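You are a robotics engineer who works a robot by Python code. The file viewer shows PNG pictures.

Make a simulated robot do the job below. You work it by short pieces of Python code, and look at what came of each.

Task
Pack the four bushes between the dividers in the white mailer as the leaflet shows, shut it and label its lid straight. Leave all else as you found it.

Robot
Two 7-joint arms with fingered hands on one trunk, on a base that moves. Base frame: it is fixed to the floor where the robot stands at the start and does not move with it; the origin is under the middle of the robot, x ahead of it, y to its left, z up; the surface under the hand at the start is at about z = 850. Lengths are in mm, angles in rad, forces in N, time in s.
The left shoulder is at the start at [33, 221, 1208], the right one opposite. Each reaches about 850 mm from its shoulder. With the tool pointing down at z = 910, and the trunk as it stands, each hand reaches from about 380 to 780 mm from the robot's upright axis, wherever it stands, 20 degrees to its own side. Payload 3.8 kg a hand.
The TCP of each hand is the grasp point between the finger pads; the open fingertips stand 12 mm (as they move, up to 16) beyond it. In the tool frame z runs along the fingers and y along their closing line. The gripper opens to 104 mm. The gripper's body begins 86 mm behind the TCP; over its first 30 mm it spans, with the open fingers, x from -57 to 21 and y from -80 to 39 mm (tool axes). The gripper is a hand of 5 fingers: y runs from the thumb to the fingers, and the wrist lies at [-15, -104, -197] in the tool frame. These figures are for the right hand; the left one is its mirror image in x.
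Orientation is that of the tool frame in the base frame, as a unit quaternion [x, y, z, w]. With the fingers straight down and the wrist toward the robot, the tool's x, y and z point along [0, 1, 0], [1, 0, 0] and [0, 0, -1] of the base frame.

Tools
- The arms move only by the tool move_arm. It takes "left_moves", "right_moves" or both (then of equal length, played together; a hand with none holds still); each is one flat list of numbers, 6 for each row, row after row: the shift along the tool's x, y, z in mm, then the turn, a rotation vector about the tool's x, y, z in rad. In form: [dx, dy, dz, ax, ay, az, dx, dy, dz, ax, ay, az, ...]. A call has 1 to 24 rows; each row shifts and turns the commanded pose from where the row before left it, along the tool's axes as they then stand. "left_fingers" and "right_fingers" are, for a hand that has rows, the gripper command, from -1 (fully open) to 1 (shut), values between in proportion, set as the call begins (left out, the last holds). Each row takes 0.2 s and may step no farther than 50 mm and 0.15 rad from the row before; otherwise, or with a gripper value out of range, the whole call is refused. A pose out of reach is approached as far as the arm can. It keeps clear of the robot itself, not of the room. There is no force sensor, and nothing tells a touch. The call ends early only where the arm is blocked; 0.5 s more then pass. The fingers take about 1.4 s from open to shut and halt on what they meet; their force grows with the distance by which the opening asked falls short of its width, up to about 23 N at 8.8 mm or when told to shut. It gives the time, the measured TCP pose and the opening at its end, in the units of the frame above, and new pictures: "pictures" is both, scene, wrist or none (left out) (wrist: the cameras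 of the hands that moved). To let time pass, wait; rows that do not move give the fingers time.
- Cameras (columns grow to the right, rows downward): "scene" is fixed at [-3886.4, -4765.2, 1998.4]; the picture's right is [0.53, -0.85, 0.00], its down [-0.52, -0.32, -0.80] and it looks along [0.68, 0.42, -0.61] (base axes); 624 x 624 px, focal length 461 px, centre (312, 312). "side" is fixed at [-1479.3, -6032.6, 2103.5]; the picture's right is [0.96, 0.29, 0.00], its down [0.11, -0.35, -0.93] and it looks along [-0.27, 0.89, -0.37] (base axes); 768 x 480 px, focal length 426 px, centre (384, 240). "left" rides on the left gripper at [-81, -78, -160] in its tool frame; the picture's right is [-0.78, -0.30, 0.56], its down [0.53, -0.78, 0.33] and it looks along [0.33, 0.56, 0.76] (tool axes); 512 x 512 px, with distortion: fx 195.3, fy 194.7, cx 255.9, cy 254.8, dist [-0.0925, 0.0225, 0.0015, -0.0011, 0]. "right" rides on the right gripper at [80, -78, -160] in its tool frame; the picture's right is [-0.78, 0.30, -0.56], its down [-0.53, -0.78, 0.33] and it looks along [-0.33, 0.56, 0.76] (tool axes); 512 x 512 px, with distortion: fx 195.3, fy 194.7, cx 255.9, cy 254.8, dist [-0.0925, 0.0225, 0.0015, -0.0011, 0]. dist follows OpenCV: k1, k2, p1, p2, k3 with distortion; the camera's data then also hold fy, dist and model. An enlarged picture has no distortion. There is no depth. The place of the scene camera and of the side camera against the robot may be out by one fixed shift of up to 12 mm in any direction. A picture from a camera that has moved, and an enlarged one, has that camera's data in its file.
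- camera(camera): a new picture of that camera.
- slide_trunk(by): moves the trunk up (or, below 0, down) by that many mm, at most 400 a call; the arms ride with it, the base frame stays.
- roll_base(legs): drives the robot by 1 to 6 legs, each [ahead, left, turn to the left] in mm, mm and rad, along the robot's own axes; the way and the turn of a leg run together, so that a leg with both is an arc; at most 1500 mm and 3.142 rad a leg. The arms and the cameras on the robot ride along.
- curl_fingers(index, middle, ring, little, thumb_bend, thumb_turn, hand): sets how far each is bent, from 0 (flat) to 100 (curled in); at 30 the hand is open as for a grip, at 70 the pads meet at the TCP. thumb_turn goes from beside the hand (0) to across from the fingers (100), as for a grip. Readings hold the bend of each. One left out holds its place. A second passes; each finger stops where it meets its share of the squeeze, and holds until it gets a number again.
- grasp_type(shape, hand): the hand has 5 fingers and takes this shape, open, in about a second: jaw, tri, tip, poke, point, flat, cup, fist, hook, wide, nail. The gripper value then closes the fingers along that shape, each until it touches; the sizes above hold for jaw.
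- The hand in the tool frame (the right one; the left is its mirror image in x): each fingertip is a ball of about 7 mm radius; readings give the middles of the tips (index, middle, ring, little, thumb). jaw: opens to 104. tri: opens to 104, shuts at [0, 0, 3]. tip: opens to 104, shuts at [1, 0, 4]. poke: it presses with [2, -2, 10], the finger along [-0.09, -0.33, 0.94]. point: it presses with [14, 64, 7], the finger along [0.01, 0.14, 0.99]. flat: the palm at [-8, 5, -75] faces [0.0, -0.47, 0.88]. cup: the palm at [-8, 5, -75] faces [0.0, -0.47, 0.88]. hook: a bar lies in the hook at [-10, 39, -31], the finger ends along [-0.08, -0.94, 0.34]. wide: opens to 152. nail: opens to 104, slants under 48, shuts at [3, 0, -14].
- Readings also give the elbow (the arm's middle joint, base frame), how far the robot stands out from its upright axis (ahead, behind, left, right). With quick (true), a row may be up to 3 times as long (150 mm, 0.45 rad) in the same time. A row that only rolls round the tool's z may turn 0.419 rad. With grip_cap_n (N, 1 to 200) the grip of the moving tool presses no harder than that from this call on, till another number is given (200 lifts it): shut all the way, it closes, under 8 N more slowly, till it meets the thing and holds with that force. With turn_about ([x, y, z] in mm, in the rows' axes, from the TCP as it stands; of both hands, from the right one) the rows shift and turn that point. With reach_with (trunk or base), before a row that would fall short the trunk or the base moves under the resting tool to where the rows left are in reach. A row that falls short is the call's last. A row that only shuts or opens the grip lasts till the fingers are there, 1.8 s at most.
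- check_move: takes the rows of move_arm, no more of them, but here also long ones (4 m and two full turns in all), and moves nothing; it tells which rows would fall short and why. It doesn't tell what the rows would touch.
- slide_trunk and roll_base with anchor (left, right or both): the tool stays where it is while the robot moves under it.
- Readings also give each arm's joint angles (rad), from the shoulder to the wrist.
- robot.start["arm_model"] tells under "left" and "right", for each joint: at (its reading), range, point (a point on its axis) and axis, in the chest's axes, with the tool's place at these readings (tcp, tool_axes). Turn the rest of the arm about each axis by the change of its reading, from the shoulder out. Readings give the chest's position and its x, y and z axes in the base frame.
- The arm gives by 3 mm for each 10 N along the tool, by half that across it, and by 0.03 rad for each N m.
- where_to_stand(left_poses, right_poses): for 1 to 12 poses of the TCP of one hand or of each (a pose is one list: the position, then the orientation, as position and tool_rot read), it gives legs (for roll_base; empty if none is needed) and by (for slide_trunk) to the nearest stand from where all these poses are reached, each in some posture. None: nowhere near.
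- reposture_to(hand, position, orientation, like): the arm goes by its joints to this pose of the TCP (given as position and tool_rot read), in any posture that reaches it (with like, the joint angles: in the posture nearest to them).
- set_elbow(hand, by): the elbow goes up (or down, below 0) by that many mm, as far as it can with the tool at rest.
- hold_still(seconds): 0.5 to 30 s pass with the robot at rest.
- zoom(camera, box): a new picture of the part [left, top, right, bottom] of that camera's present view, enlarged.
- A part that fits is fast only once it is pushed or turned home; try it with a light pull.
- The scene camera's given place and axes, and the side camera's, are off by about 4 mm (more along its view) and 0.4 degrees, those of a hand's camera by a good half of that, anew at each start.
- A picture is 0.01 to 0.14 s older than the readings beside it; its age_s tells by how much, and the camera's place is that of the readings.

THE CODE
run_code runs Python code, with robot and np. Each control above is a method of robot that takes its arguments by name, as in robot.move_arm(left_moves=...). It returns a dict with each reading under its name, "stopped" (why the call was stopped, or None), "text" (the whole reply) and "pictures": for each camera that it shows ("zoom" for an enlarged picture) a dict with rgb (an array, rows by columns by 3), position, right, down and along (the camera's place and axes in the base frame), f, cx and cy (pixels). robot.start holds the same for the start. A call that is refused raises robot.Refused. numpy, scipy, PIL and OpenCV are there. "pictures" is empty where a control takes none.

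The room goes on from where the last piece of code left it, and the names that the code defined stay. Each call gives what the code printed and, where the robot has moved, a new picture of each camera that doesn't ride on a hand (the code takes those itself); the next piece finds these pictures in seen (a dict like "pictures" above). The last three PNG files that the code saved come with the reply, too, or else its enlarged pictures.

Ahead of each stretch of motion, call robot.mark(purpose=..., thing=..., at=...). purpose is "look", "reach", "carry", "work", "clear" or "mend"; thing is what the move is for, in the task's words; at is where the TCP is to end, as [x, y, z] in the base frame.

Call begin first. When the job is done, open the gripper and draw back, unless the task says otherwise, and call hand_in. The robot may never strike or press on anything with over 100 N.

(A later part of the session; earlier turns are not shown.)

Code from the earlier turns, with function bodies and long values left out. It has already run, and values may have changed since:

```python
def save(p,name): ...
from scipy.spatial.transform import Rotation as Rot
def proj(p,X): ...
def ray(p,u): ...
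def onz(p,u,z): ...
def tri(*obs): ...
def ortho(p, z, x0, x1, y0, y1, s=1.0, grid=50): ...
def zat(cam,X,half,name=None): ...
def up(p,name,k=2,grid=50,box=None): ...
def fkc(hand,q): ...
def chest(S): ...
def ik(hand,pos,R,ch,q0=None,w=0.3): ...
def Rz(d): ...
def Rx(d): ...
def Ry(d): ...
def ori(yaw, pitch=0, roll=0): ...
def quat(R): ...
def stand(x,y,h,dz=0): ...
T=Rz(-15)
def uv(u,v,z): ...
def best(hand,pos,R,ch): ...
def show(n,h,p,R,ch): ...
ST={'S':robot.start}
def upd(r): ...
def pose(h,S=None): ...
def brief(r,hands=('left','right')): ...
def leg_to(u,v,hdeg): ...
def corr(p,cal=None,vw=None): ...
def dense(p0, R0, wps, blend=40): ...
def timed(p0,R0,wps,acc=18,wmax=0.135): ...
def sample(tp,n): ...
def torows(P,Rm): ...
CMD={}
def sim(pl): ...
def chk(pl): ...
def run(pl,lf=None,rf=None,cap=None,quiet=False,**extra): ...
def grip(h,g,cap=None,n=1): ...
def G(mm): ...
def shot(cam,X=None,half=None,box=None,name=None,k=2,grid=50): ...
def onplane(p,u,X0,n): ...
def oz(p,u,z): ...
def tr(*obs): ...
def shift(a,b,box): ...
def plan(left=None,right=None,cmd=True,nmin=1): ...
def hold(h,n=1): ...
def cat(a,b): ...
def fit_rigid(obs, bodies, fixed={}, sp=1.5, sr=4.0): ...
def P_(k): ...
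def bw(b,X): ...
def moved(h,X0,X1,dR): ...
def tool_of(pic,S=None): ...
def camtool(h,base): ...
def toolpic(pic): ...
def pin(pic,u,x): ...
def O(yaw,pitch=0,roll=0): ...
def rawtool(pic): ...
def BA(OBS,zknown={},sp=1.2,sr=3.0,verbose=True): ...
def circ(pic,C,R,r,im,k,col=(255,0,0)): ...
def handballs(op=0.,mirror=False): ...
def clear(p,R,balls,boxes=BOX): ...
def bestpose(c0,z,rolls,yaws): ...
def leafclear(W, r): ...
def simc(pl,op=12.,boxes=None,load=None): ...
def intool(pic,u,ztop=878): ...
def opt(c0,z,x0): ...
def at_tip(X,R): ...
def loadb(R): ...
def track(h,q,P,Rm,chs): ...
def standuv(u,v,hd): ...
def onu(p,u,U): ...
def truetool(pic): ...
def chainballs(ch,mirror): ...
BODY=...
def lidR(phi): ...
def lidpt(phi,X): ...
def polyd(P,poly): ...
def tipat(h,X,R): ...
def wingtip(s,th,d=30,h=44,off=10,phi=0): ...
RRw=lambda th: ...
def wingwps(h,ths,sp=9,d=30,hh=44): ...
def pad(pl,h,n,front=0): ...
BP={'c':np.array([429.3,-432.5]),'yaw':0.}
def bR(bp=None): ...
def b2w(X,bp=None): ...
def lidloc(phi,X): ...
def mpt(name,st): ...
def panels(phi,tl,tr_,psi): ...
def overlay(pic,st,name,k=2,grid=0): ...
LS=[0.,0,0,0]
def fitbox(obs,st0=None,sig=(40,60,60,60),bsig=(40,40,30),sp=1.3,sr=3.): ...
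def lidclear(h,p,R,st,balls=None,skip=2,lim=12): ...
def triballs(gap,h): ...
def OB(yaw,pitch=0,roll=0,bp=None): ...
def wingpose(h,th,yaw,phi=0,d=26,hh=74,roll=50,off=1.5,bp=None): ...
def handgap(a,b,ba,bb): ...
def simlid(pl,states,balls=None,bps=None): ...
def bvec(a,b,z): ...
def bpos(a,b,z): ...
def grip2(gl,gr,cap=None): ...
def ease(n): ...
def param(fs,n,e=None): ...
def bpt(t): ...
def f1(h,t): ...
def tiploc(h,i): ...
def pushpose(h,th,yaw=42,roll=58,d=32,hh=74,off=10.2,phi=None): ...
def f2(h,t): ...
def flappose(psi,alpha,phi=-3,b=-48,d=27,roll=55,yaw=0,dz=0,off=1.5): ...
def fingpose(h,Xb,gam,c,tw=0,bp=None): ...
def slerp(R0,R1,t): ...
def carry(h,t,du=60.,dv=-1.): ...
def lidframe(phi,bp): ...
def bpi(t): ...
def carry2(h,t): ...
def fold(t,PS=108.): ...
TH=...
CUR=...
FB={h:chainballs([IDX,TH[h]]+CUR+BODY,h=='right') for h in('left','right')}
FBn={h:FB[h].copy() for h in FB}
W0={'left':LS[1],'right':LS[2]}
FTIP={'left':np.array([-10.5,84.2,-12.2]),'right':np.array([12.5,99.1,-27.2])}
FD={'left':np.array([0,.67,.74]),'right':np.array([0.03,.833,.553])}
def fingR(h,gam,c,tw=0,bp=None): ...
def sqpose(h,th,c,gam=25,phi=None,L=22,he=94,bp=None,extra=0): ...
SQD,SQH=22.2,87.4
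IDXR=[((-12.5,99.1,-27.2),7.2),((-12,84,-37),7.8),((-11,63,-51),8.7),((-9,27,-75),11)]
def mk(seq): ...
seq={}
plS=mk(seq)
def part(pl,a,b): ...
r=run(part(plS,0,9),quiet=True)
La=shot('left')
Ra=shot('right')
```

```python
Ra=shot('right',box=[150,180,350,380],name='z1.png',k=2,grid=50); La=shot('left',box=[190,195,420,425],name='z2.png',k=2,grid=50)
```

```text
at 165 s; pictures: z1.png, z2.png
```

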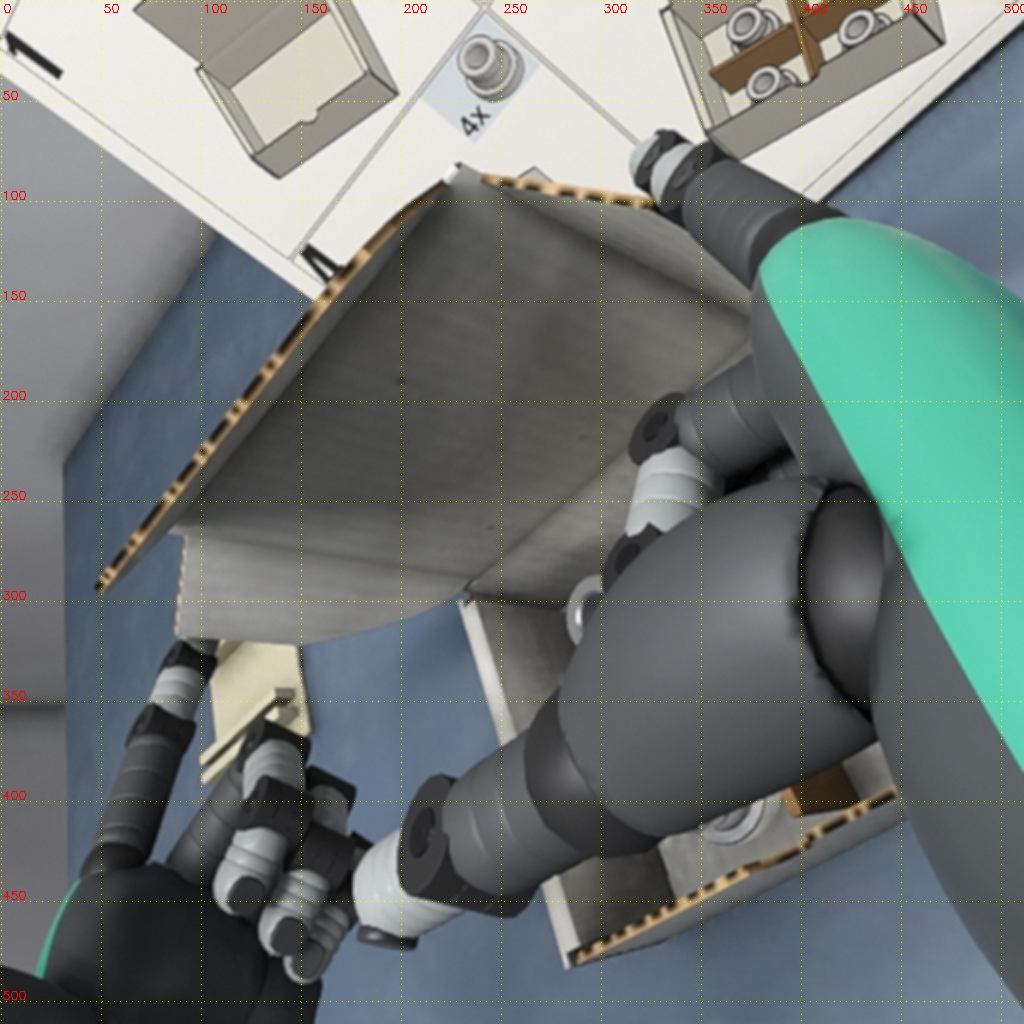

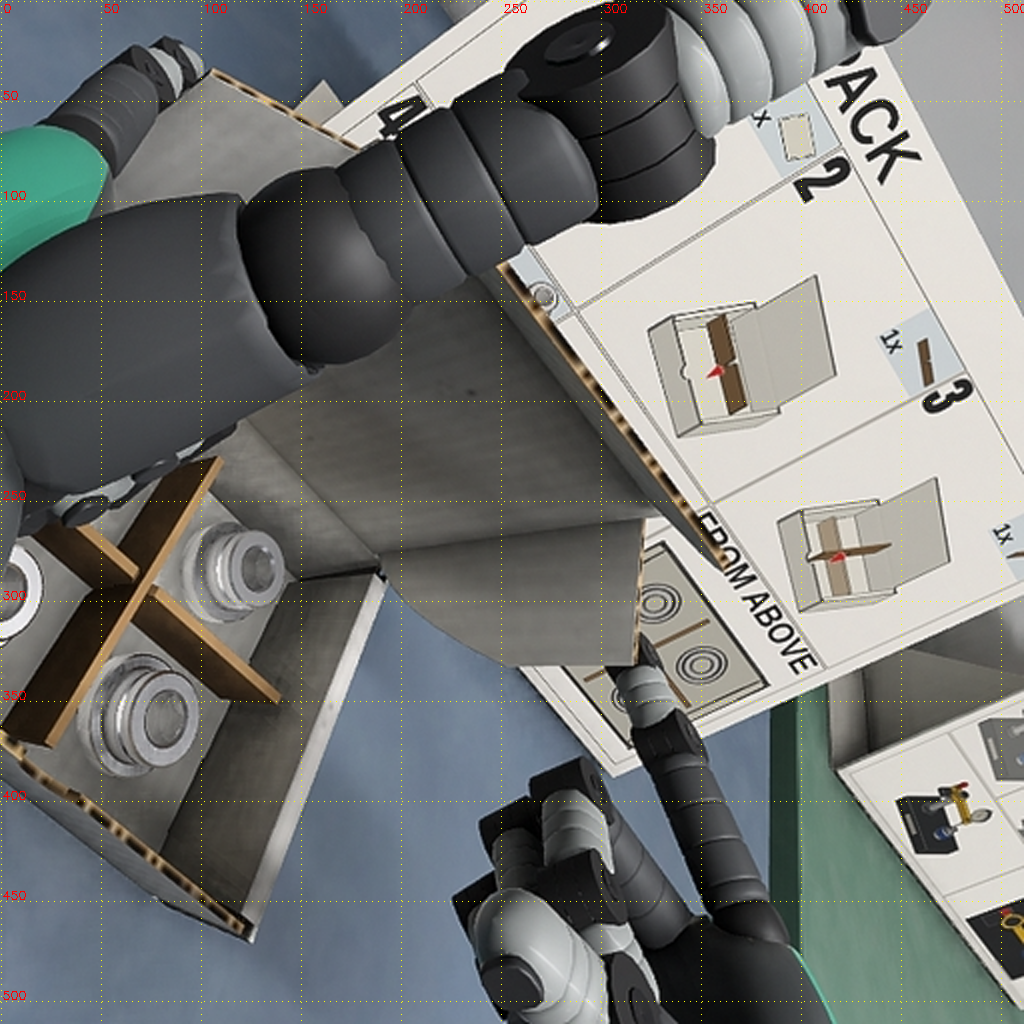

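```python
obs=[(Ra,(283,484),'oFL'),(Ra,(228,299),'oBL'),(Ra,(229,86),('lid',-78,124)),(Ra,(85,264),('lid',78,124)),(Ra,(88,318),('wL',43,102)),(Ra,(51,296),('flap',61,44)),(Ra,(329,105),('wR',43,102)),
     (La,(127,472),'oFR'),(La,(194,289),'oBR'),(La,(104,39),('wL',43,102)),(La,(316,332),('wR',43,102)),(La,(252,333),('wR',43,58)),(La,(364,285),('flap',-61,44)),(La,(329,259),('lid',-78,124))]
fitbox(obs,sig=(10,30,30,5))
def tips():
    for h,w in(('left','wL'),('right','wR')):
        p,R=pose(h); t=np.array(ST['S'][h+'_fingertips'][0]); X=T.T@(p+R@t); o,e1,e2,nn,_=panels(*LS)[w]; D=X-o
        print(h,'tip tool',t,'d,h,off',np.round([D@e1,D@e2,D@nn],1),'box',(bR().T@(X-np.r_[BP['c'],0])).round(1))
tips()
```

```text
res [1.3 1.3 2.1 1.1 0.3 0.6 1.7 1.6 0.1 0.4 1.3 2.9 0.9 1.5]
box [ 425.6 -425.6   -0.1] phi,wL,wR,flap [-5.2 14.7 52.7 55.5] [[1.1, -0.0, -1.6, -0.4, 5.3, 0.2], [-1.7, -0.4, -0.5, 0.0, -1.8, -0.7]]
left tip tool [-12.3  91.1 -17.9] d,h,off [35.6 88.2 10. ] box [ 71.2 114.9 994.8]
right tip tool [ 11.7 102.1 -33.8] d,h,off [32.5 89.  28.3] box [  62.  -120.3  996.4]
at 165 s; pictures: none, as the robot has not moved
```

```python
overlay(Ra,LS,'z1.png'); overlay(La,LS,'z2.png')
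print('wL corner',tr((Ra,(88,318)),(La,(104,39))), 'wR corner',tr((Ra,(329,105)),(La,(316,332))))
for h in('left','right'):
    p,R=pose(h); print(h,(T.T@(p+R@np.array(ST['S'][h+'_fingertips'][0]))).round(1))
print(b2w(mpt(('wL',43,102),LS)),b2w(mpt(('wR',43,102),LS)),b2w(mpt(('lid',78,102),LS)),b2w(mpt(('lid',-78,102),LS)))
```

```text
wL corner (array([ 486.9, -306.7, 1009.6]), [0.0, 0.0]) wR corner (array([ 464.6, -530.5, 1009.6]), [0.7, 0.7])
left [ 497.  -310.8  994.8]
right [ 487.5 -545.9  996.4]
[ 486.80076185 -306.09390331 1009.57059427] [ 463.2566256  -529.70831289 1011.65885522] [ 497.62781086 -347.69689819 1008.58782969] [ 497.35886962 -503.69666637 1008.58782969]
at 165 s; pictures: z1.png, z2.png
```

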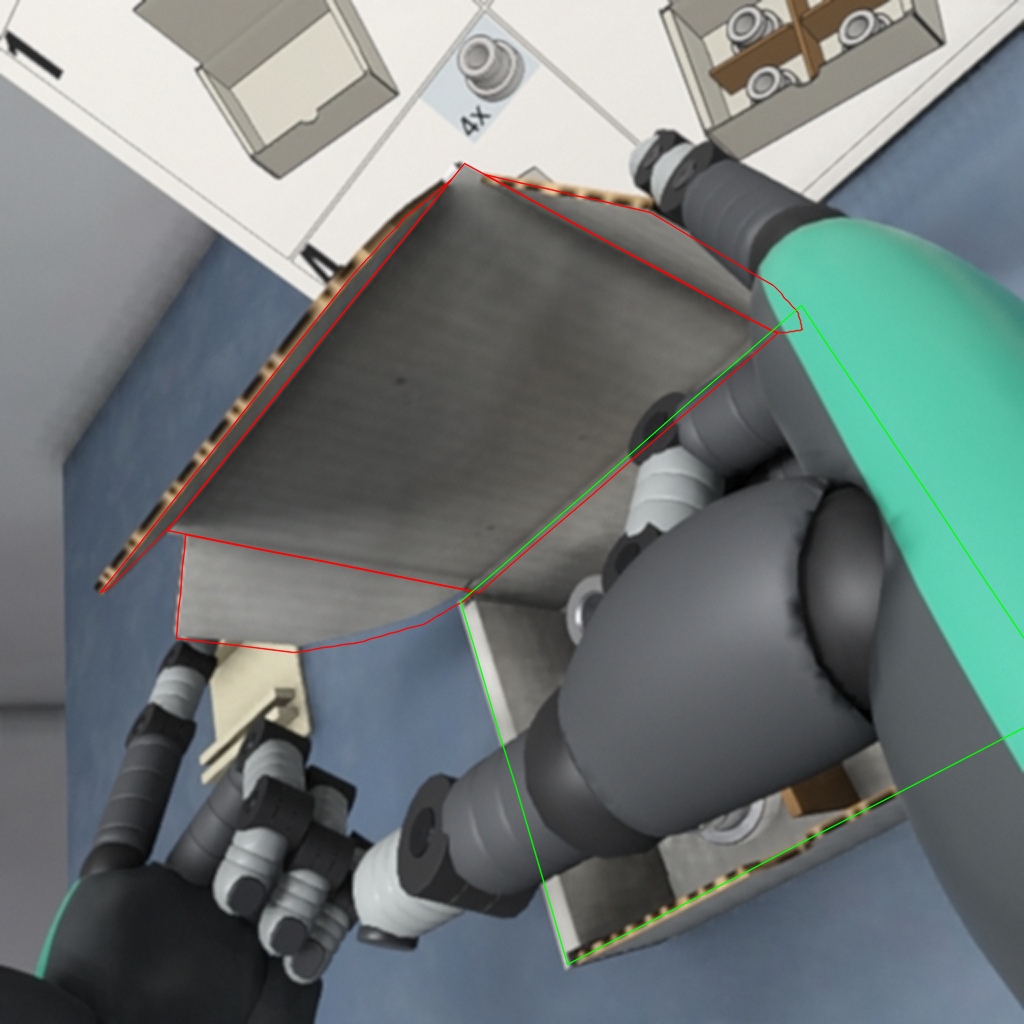

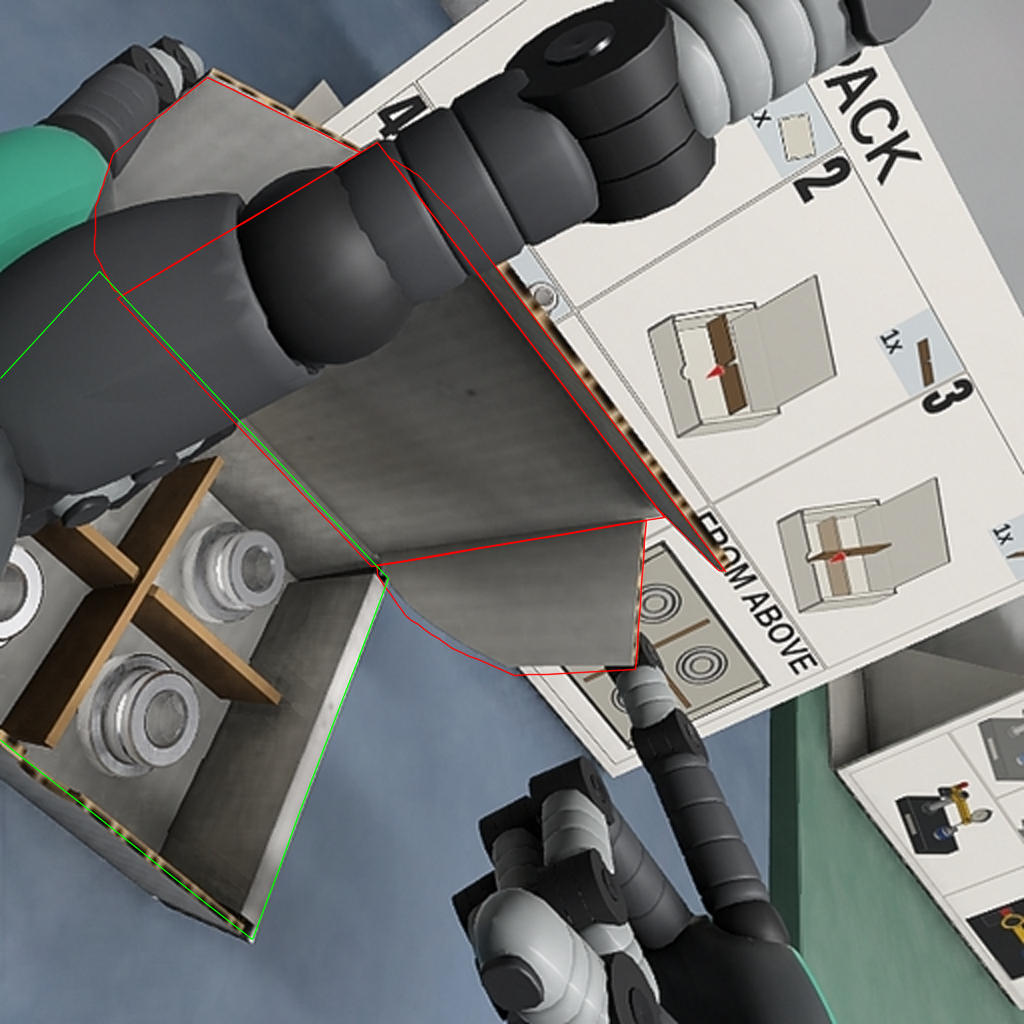

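```python
Rz_=shot('right',box=[165,290,225,350],name='z1.png',k=2,grid=50); Lz=shot('left',box=[205,195,265,255],name='z2.png',k=2,grid=50)
p,R=pose('left'); X=p+R@np.array(ST['S']['left_fingertips'][0]); print(proj(corr(Rz_),X),proj(corr(Lz),X))
Sd=shot('side',X=uv(480,-330,1000),half=8,name='z3.png',k=1,grid=0)
```

```text
[[224.1447631   89.94047488]] [[262.5675833  170.38207113]]
at 165 s; pictures: z1.png, z2.png, z3.png
```

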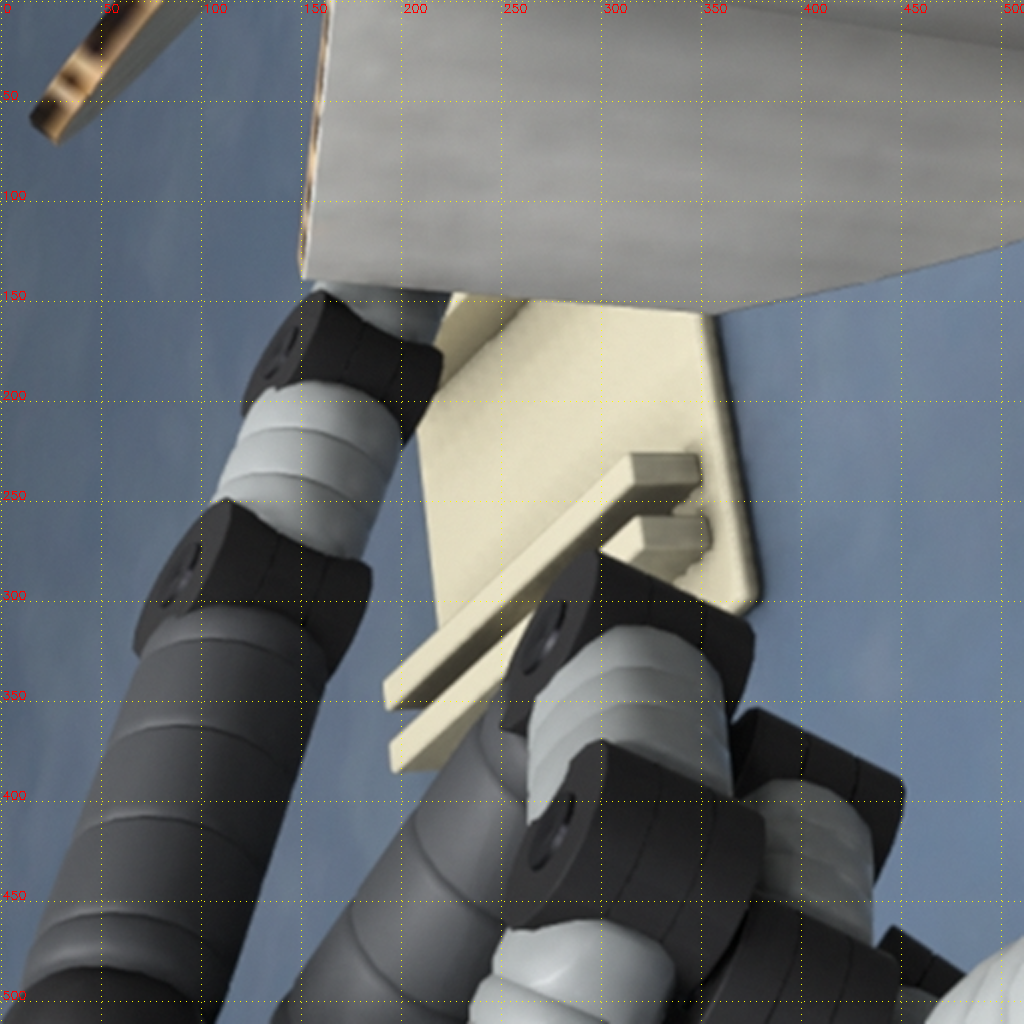

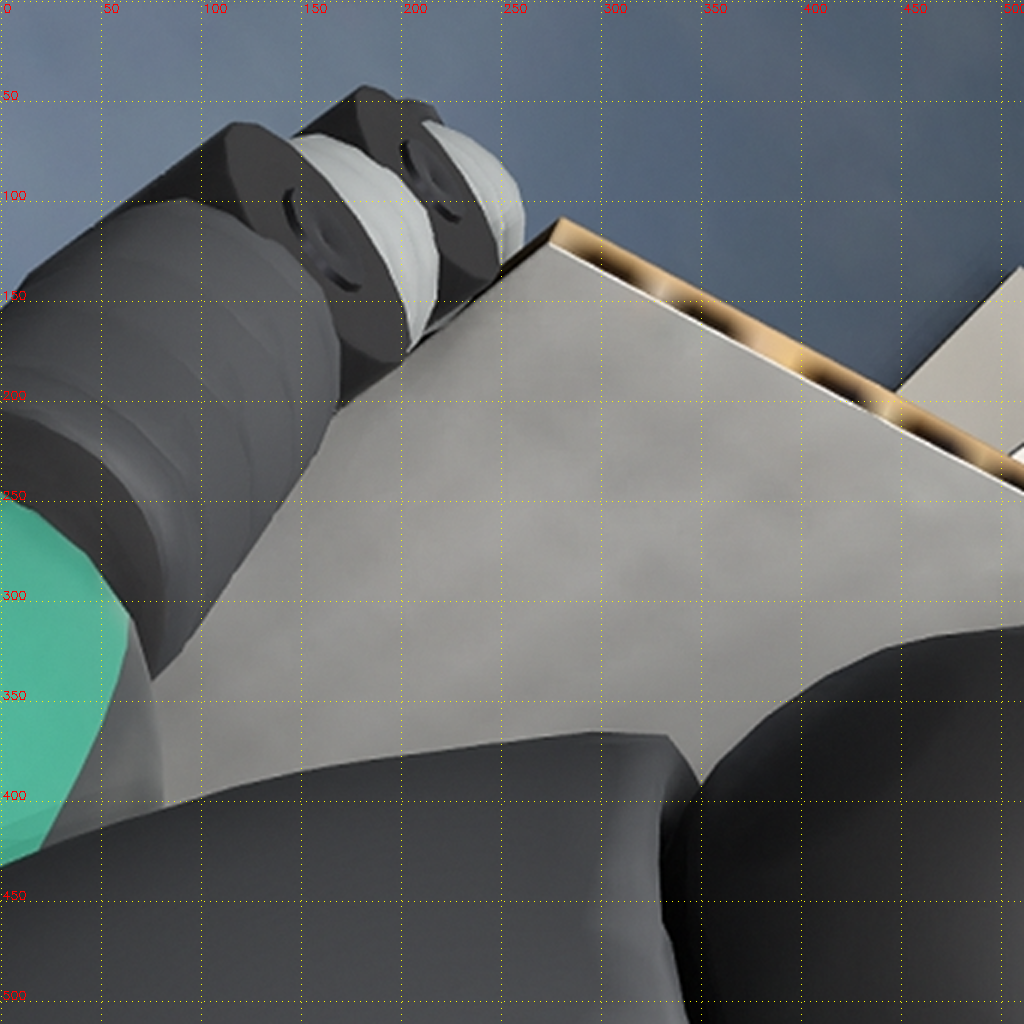

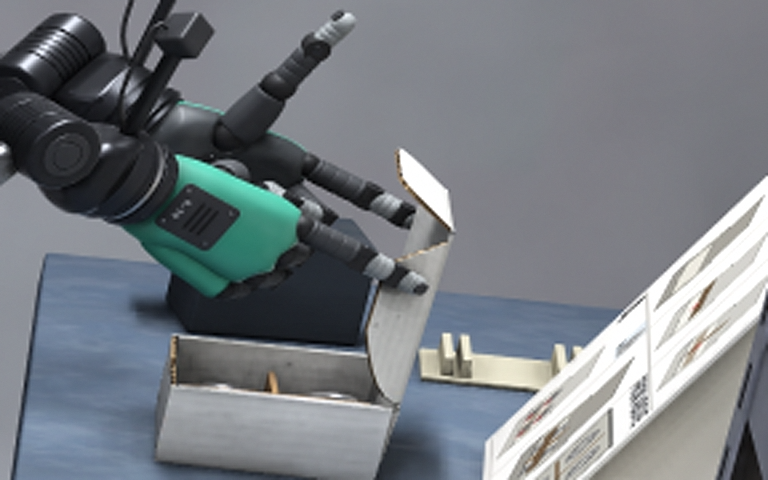

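```python
p,R=pose('left')
for nm,a,b in[('PIP',(161,119),(93,287)),('DIP',(215,90),(141,178))]:
    X=tr((Lz,a),(Rz_,b)); print('left',nm,X, (R.T@(T@X[0]-p)).round(1))
Rr=shot('right',box=[260,180,320,240],name='z1.png',k=2,grid=50); Lr=shot('left',box=[310,330,380,400],name='z2.png',k=2,grid=50)
p,R=pose('right'); X=p+R@np.array(ST['S']['right_fingertips'][0]); print(proj(corr(Rr),X),proj(corr(Lr),X))
```

```text
left PIP (array([ 461.1, -297.2, 1019.5]), [0.6, 0.6]) [-19.4  65.  -54.7]
left DIP (array([ 483.2, -298.6, 1008.9]), [0.6, 0.6]) [-19.2  83.7 -38.8]
[[238.8583343  184.01757085]] [[182.23931966  85.789988  ]]
at 165 s; pictures: z1.png, z2.png
```

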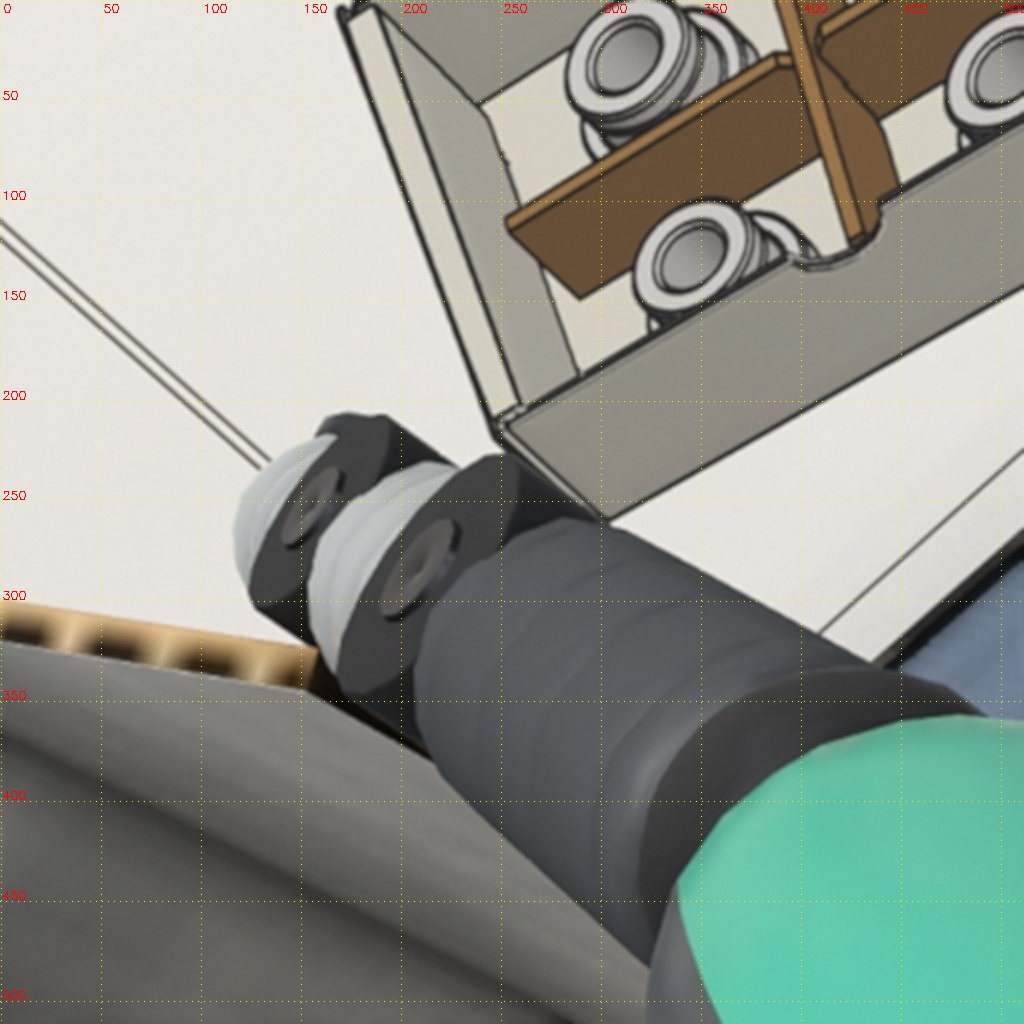

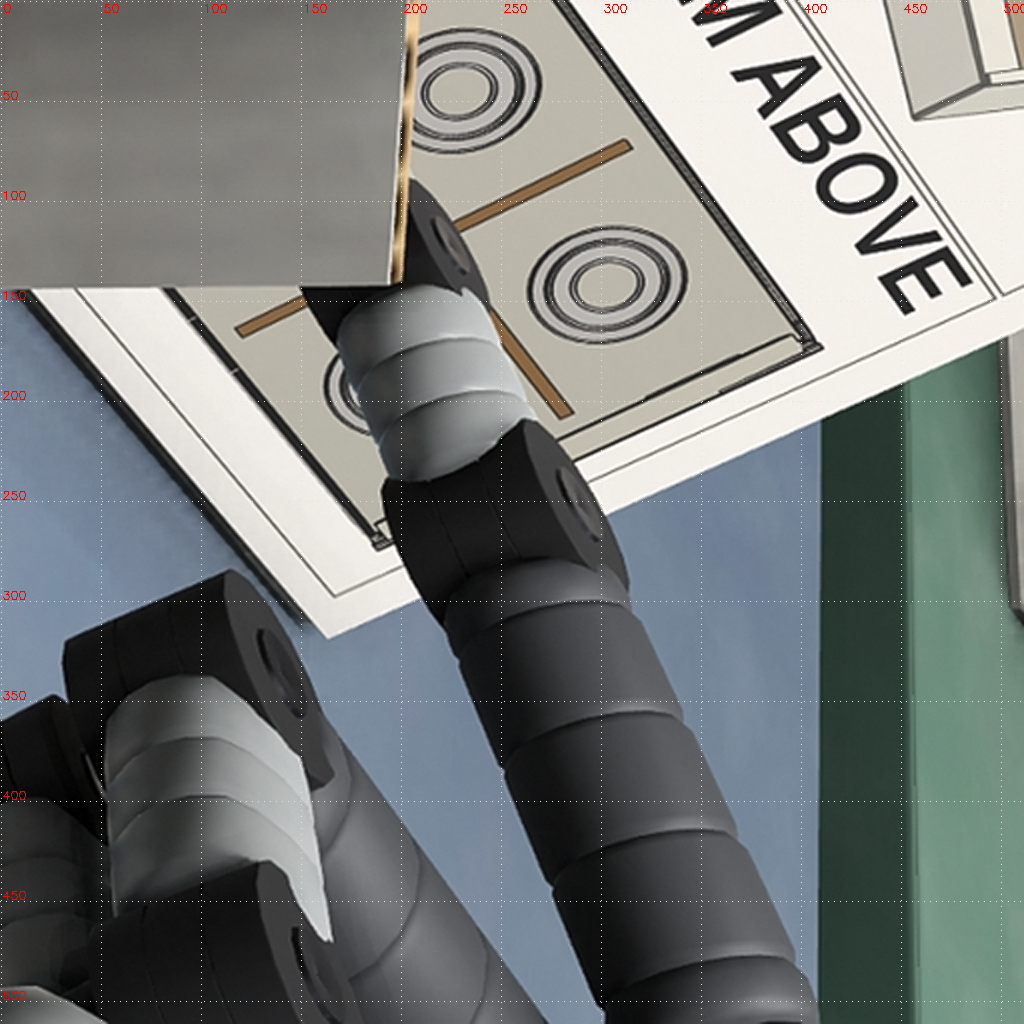

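```python
p,R=pose('right')
for nm,a,b in[('PIP',(210,284),(289,252)),('DIP',(157,254),(225,123))]:
    X=tr((Rr,a),(Lr,b)); print('right',nm,X, (R.T@(T@X[0]-p)).round(1))
rr=robot.camera(camera='right'); R0_=rr['pictures']['right']
for t in[(12.5,99.1,-27.2),(11.7,102.1,-33.8),(11,94,-22),(10,84,-12.3)]: print(t,proj(corr(R0_),p+R@np.array(t)).round(1))
print([k for k in rr.keys()]); print(rr.get('right_fingertips'),rr.get('left_fingertips'))
Rr2=shot('right',box=[260,180,320,240],name='z1.png',k=2,grid=50)
print(Rr2['cx'],Rr2['cy'],Rr2['f'],Rr2['along'],R0_['along'])
```

```text
right PIP (array([ 451.8, -544.1, 1023.6]), [0.1, 0.1]) [ 20.   61.1 -50.2]
right DIP (array([ 473.1, -536.9, 1012.5]), [0.0, 0.0]) [ 19.6  80.1 -33.8]
(12.5, 99.1, -27.2) [[283.  203.4]]
(11.7, 102.1, -33.8) [[287.9 199.1]]
(11, 94, -22) [[280.  209.3]]
(10, 84, -12.3) [[273.3 219.5]]
['stopped', 'text', 'taken', 'pictures']
None None
-31.7 634.0 1607.0 [ 0.6846  0.2985 -0.665 ] [ 0.6846  0.2985 -0.665 ]
at 165 s; pictures: z1.png
```

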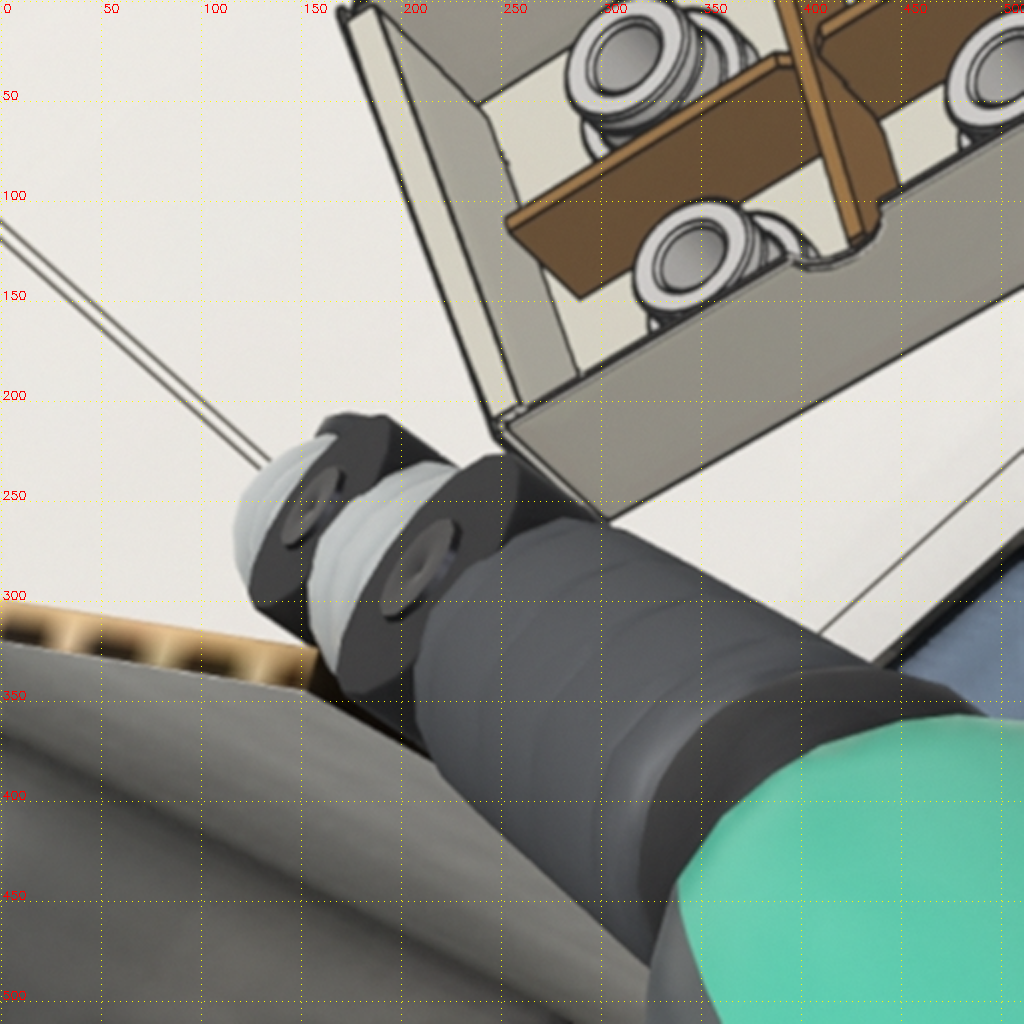

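```python
FTIP={'left':np.array([-11,97,-27.4]),'right':np.array([11.5,93.3,-22.4])}; FD={'left':np.array([-0.02,.76,.65]),'right':np.array([0.02,.76,.65])}
for h in FD: FD[h]/=np.linalg.norm(FD[h])
IDX2={h:[((-11,*FTIP[h][1:]),7.2),((-11,*(FTIP[h]-17.5*FD[h])[1:]),7.8),((-11,*(FTIP[h]-42*FD[h])[1:]),8.7),((-9,27,-77),11)] for h in FD}
FB={h:chainballs([IDX2[h],TH[h]]+CUR+BODY,h=='right') for h in FD}; FBn={h:FB[h].copy() for h in FB}
for h in FBn: FBn[h][:10,3]=-50
CP={'left':FTIP['left']-9*FD['left'],'right':FTIP['right']-21*FD['right']}
def fstate(h):
    p,R=CMD[h]; f=bR().T@T.T@R@FD[h]; s=1 if h=='left' else -1
    return (bR().T@(T.T@(p+R@CP[h])-np.r_[BP['c'],0])).round(1),'gam',round(np.degrees(np.arcsin(-f[2])),1),'c',round(np.degrees(np.arctan2(-s*f[1],f[0])),1)
for h in FD: print(h,fstate(h))
def about(h,cp,dX,dc=0,dg=0):
    p,R=CMD[h]; s=1 if h=='left' else -1; X=p+R@cp; ax=T@bR()@np.array([0,1.,0])
    def f(t):
        d=dX(t) if callable(dX) else np.array(dX,float)*t
        Rn=Rot.from_rotvec(ax*np.radians(dg*t)).as_matrix()@Rz(-s*dc*t)@R; return X+bvec(*d)-Rn@cp,Rn
    return f
pl=param({'left':about('left',CP['left'],lambda t:np.array([-13*t**1.5,-19*t,1*t])),'right':about('right',CP['right'],(3,3,0),dc=-10)},7)
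sim(pl); print(min(handgap((a,b),(c,d),FB['left'],FB['right']) for a,b,c,d in zip(*pl['left'],*pl['right'])))
r=run(pl,quiet=True)
for h in('left','right'): print(r[h+'_fingertips'][0],r[h+'_bend'])
Ra=shot('right',box=[150,170,350,370],name='z1.png',k=2,grid=50); La=shot('left',box=[190,180,420,410],name='z2.png',k=2,grid=50)
```

```text
left (array([ 61.9, 127.3, 998.3]), 'gam', np.float64(23.8), 'c', np.float64(3.5))
right (array([  41.5, -112.7, 1004.3]), 'gam', np.float64(24.4), 'c', np.float64(18.1))
left rows 7 ik err 0.0 margin 0.35 j 4 elbow low [ 33. -77. 956.] end [ 33. -77. 956.] [ 0.38  0.46 -0.67  2.16 -0.02 -1.07  2.31]
right rows 7 ik err 0.0 margin 0.3 j 4 elbow low [ -22. -676.  920.] end [ -22. -676.  920.] [ 0.12  0.18 -0.27  2.21  0.19 -1.02  1.84]
47.2
left rows 7 err uvz [-2.   0.9  1.3] rot err deg [ 0.02 -0.06  0.25]
right rows 7 err uvz [ 0.6 -1.2  1.5] rot err deg [-0.23 -0.07 -0.58]
[-9.8, 98.7, -27.4] [0.0, 95.0, 95.0, 95.0, 34.0, 1.0]
[9.0, 99.3, -28.2] [0.0, 95.0, 95.0, 96.0, 30.0, 97.0]
at 169 s; pictures: scene, side, z1.png, z2.png
```

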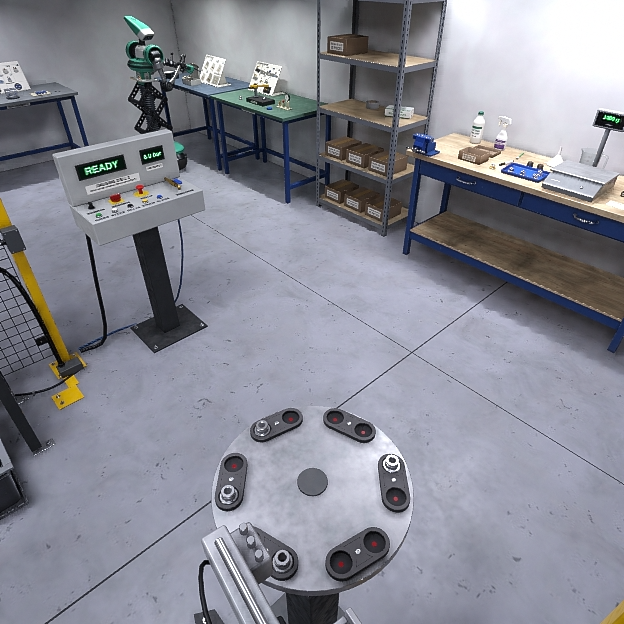

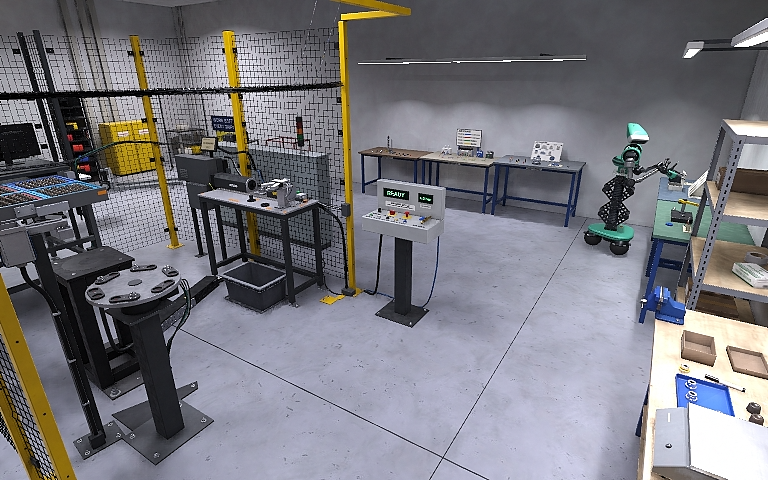

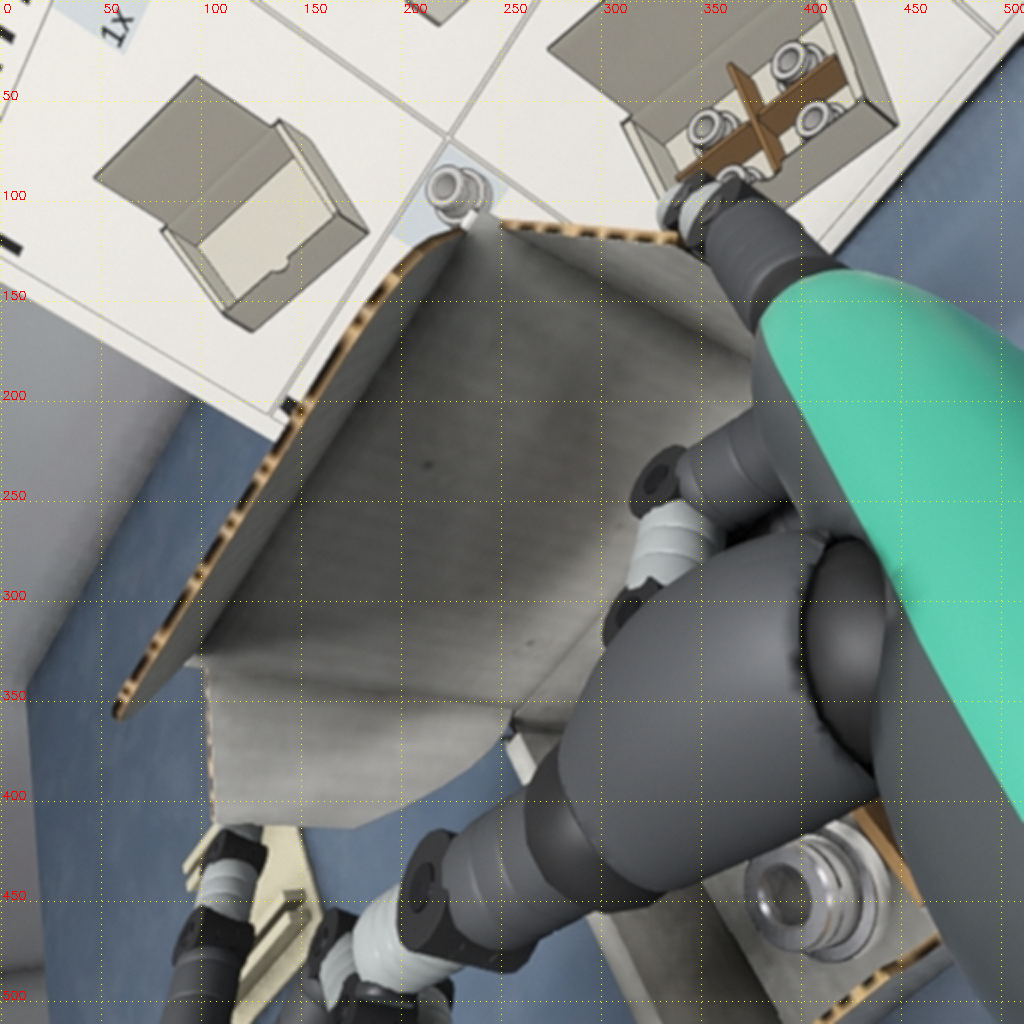

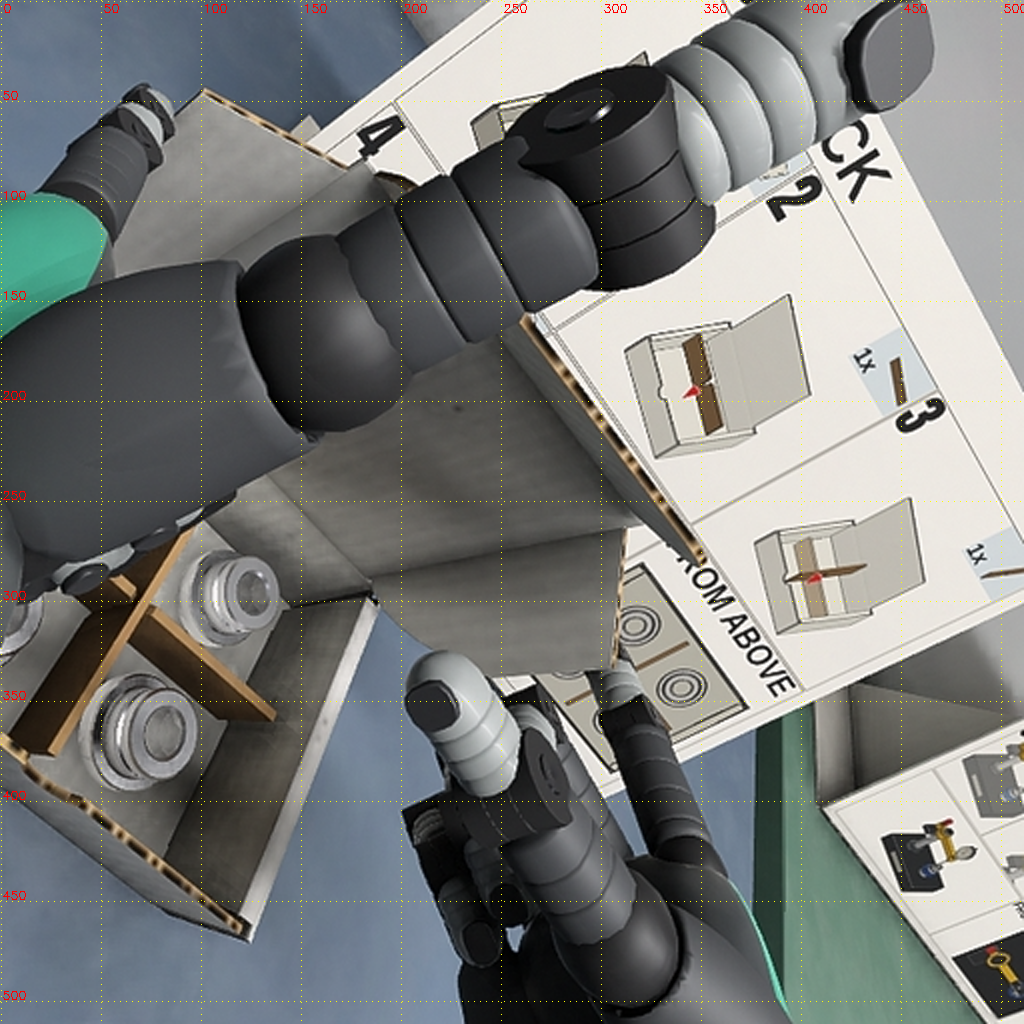

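```python
LS[1]=40; LS[2]=58
obs=[(Ra,(252,368),'oBL'),(Ra,(238,109),('lid',-78,124)),(Ra,(94,331),('lid',78,124)),(Ra,(107,411),('wL',43,102)),(Ra,(177,414),('wL',43,58)),(Ra,(60,359),('flap',61,44)),
     (La,(125,472),'oFR'),(La,(189,302),'oBR'),(La,(101,47),('wL',43,102)),(La,(306,334),('wR',43,102)),(La,(352,282),('flap',-61,44)),(La,(319,262),('lid',-78,124))]
fitbox(obs,sig=(10,30,30,5))
def fingfit(h,own,pxs):
    # own camera: top discs of PIP and DIP lie in the plane x=+-19.5 of the tool
    p,R=pose(h); s=-1 if h=='left' else 1; out=[]
    for px in pxs:
        X=onplane(own,px,p+R@np.array([s*19.5,0,0]),R[:,0]); out.append(R.T@(X-p))
    return np.array(out).round(1)
Lz=shot('left',box=[205,185,265,245],name='z1.png',k=2,grid=50); Rr=shot('right',box=[260,180,320,240],name='z2.png',k=2,grid=50)
Sd=shot('side',X=uv(470,-430,970),half=16,name='z3.png',k=1,grid=0)
```

```text
res [0.4 1.4 1.2 0.9 3.4 0.9 1.5 0.7 6.3 0.1 1.7 2.5]
box [ 425.2 -436.1    0.2] phi,wL,wR,flap [-7.2 31.7 63.1 55.5] [[1.8, -0.2, -0.1, -0.1, 3.7, -1.3], [-0.8, 0.5, -0.8, -1.2, -4.0, 1.3]]
at 171 s; pictures: z1.png, z2.png, z3.png
```

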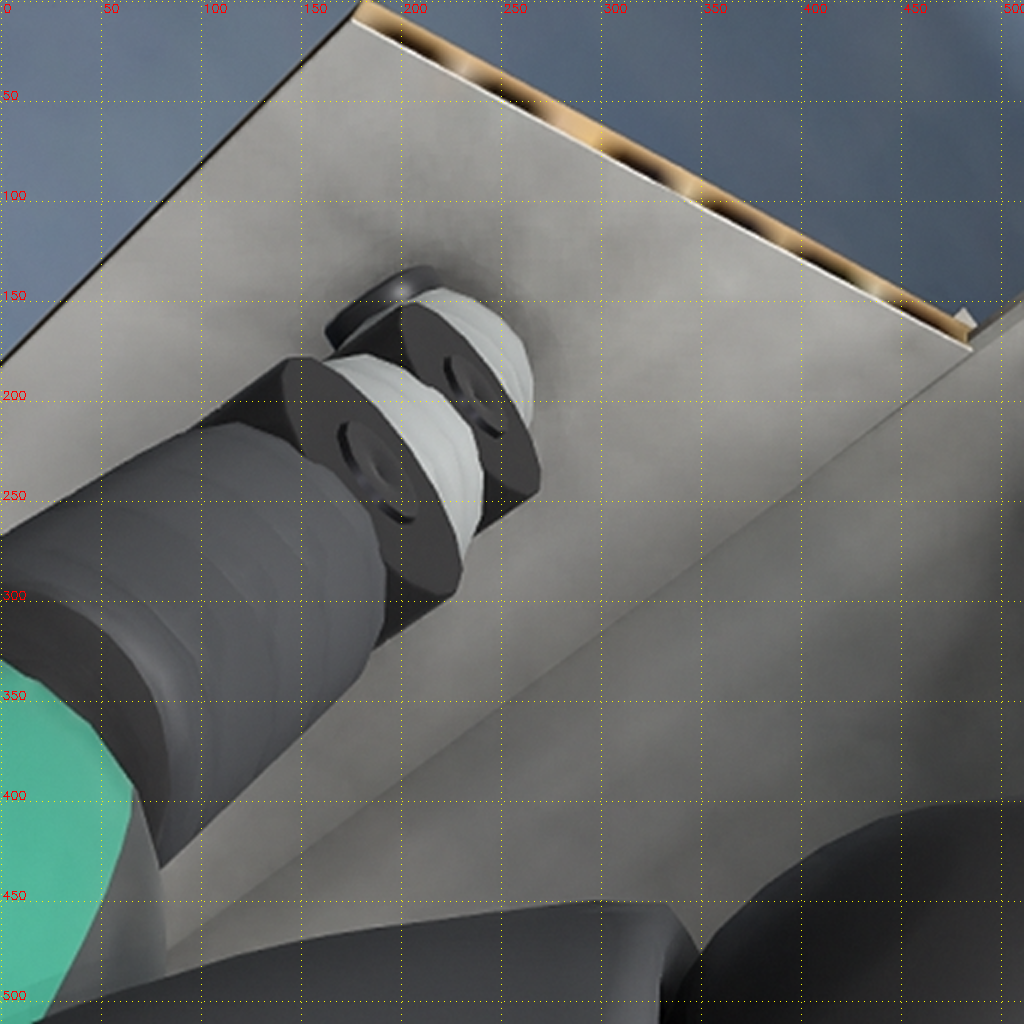

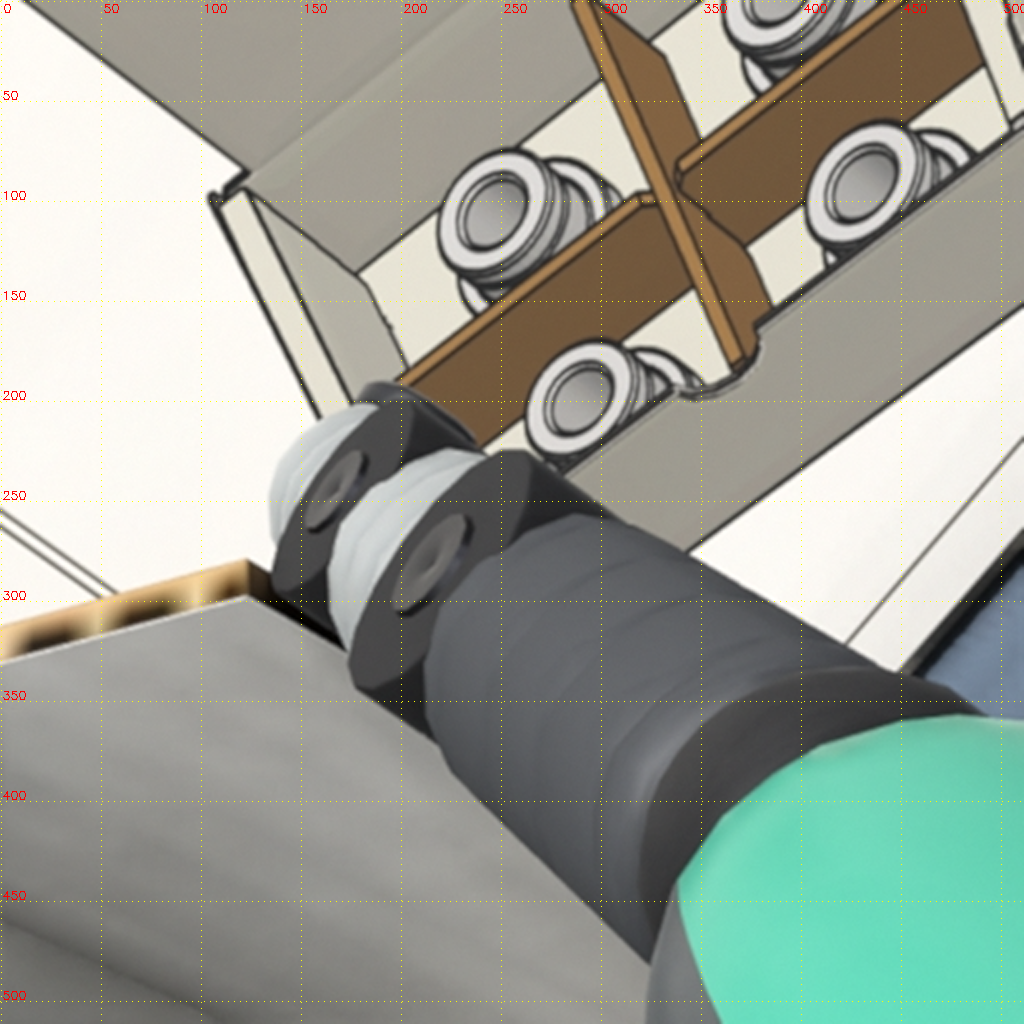

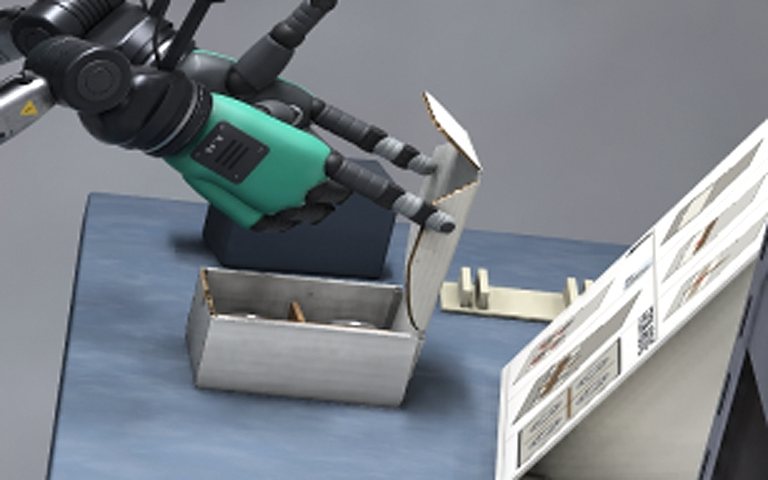

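```python
Ra=shot('right',box=[130,170,380,420],name='z1.png',k=2,grid=50); La=shot('left',box=[170,165,420,415],name='z2.png',k=2,grid=50)
print(fingfit('left',Lz,[(189,235),(237,197)]),fingfit('right',Rr,[(217,281),(168,245)]))
```

```text
[[-19.5  63.3 -46.9]
 [-19.5  82.3 -31.7]] [[ 19.5  64.2 -50. ]
 [ 19.5  81.9 -35.3]]
at 171 s; pictures: z1.png, z2.png
```

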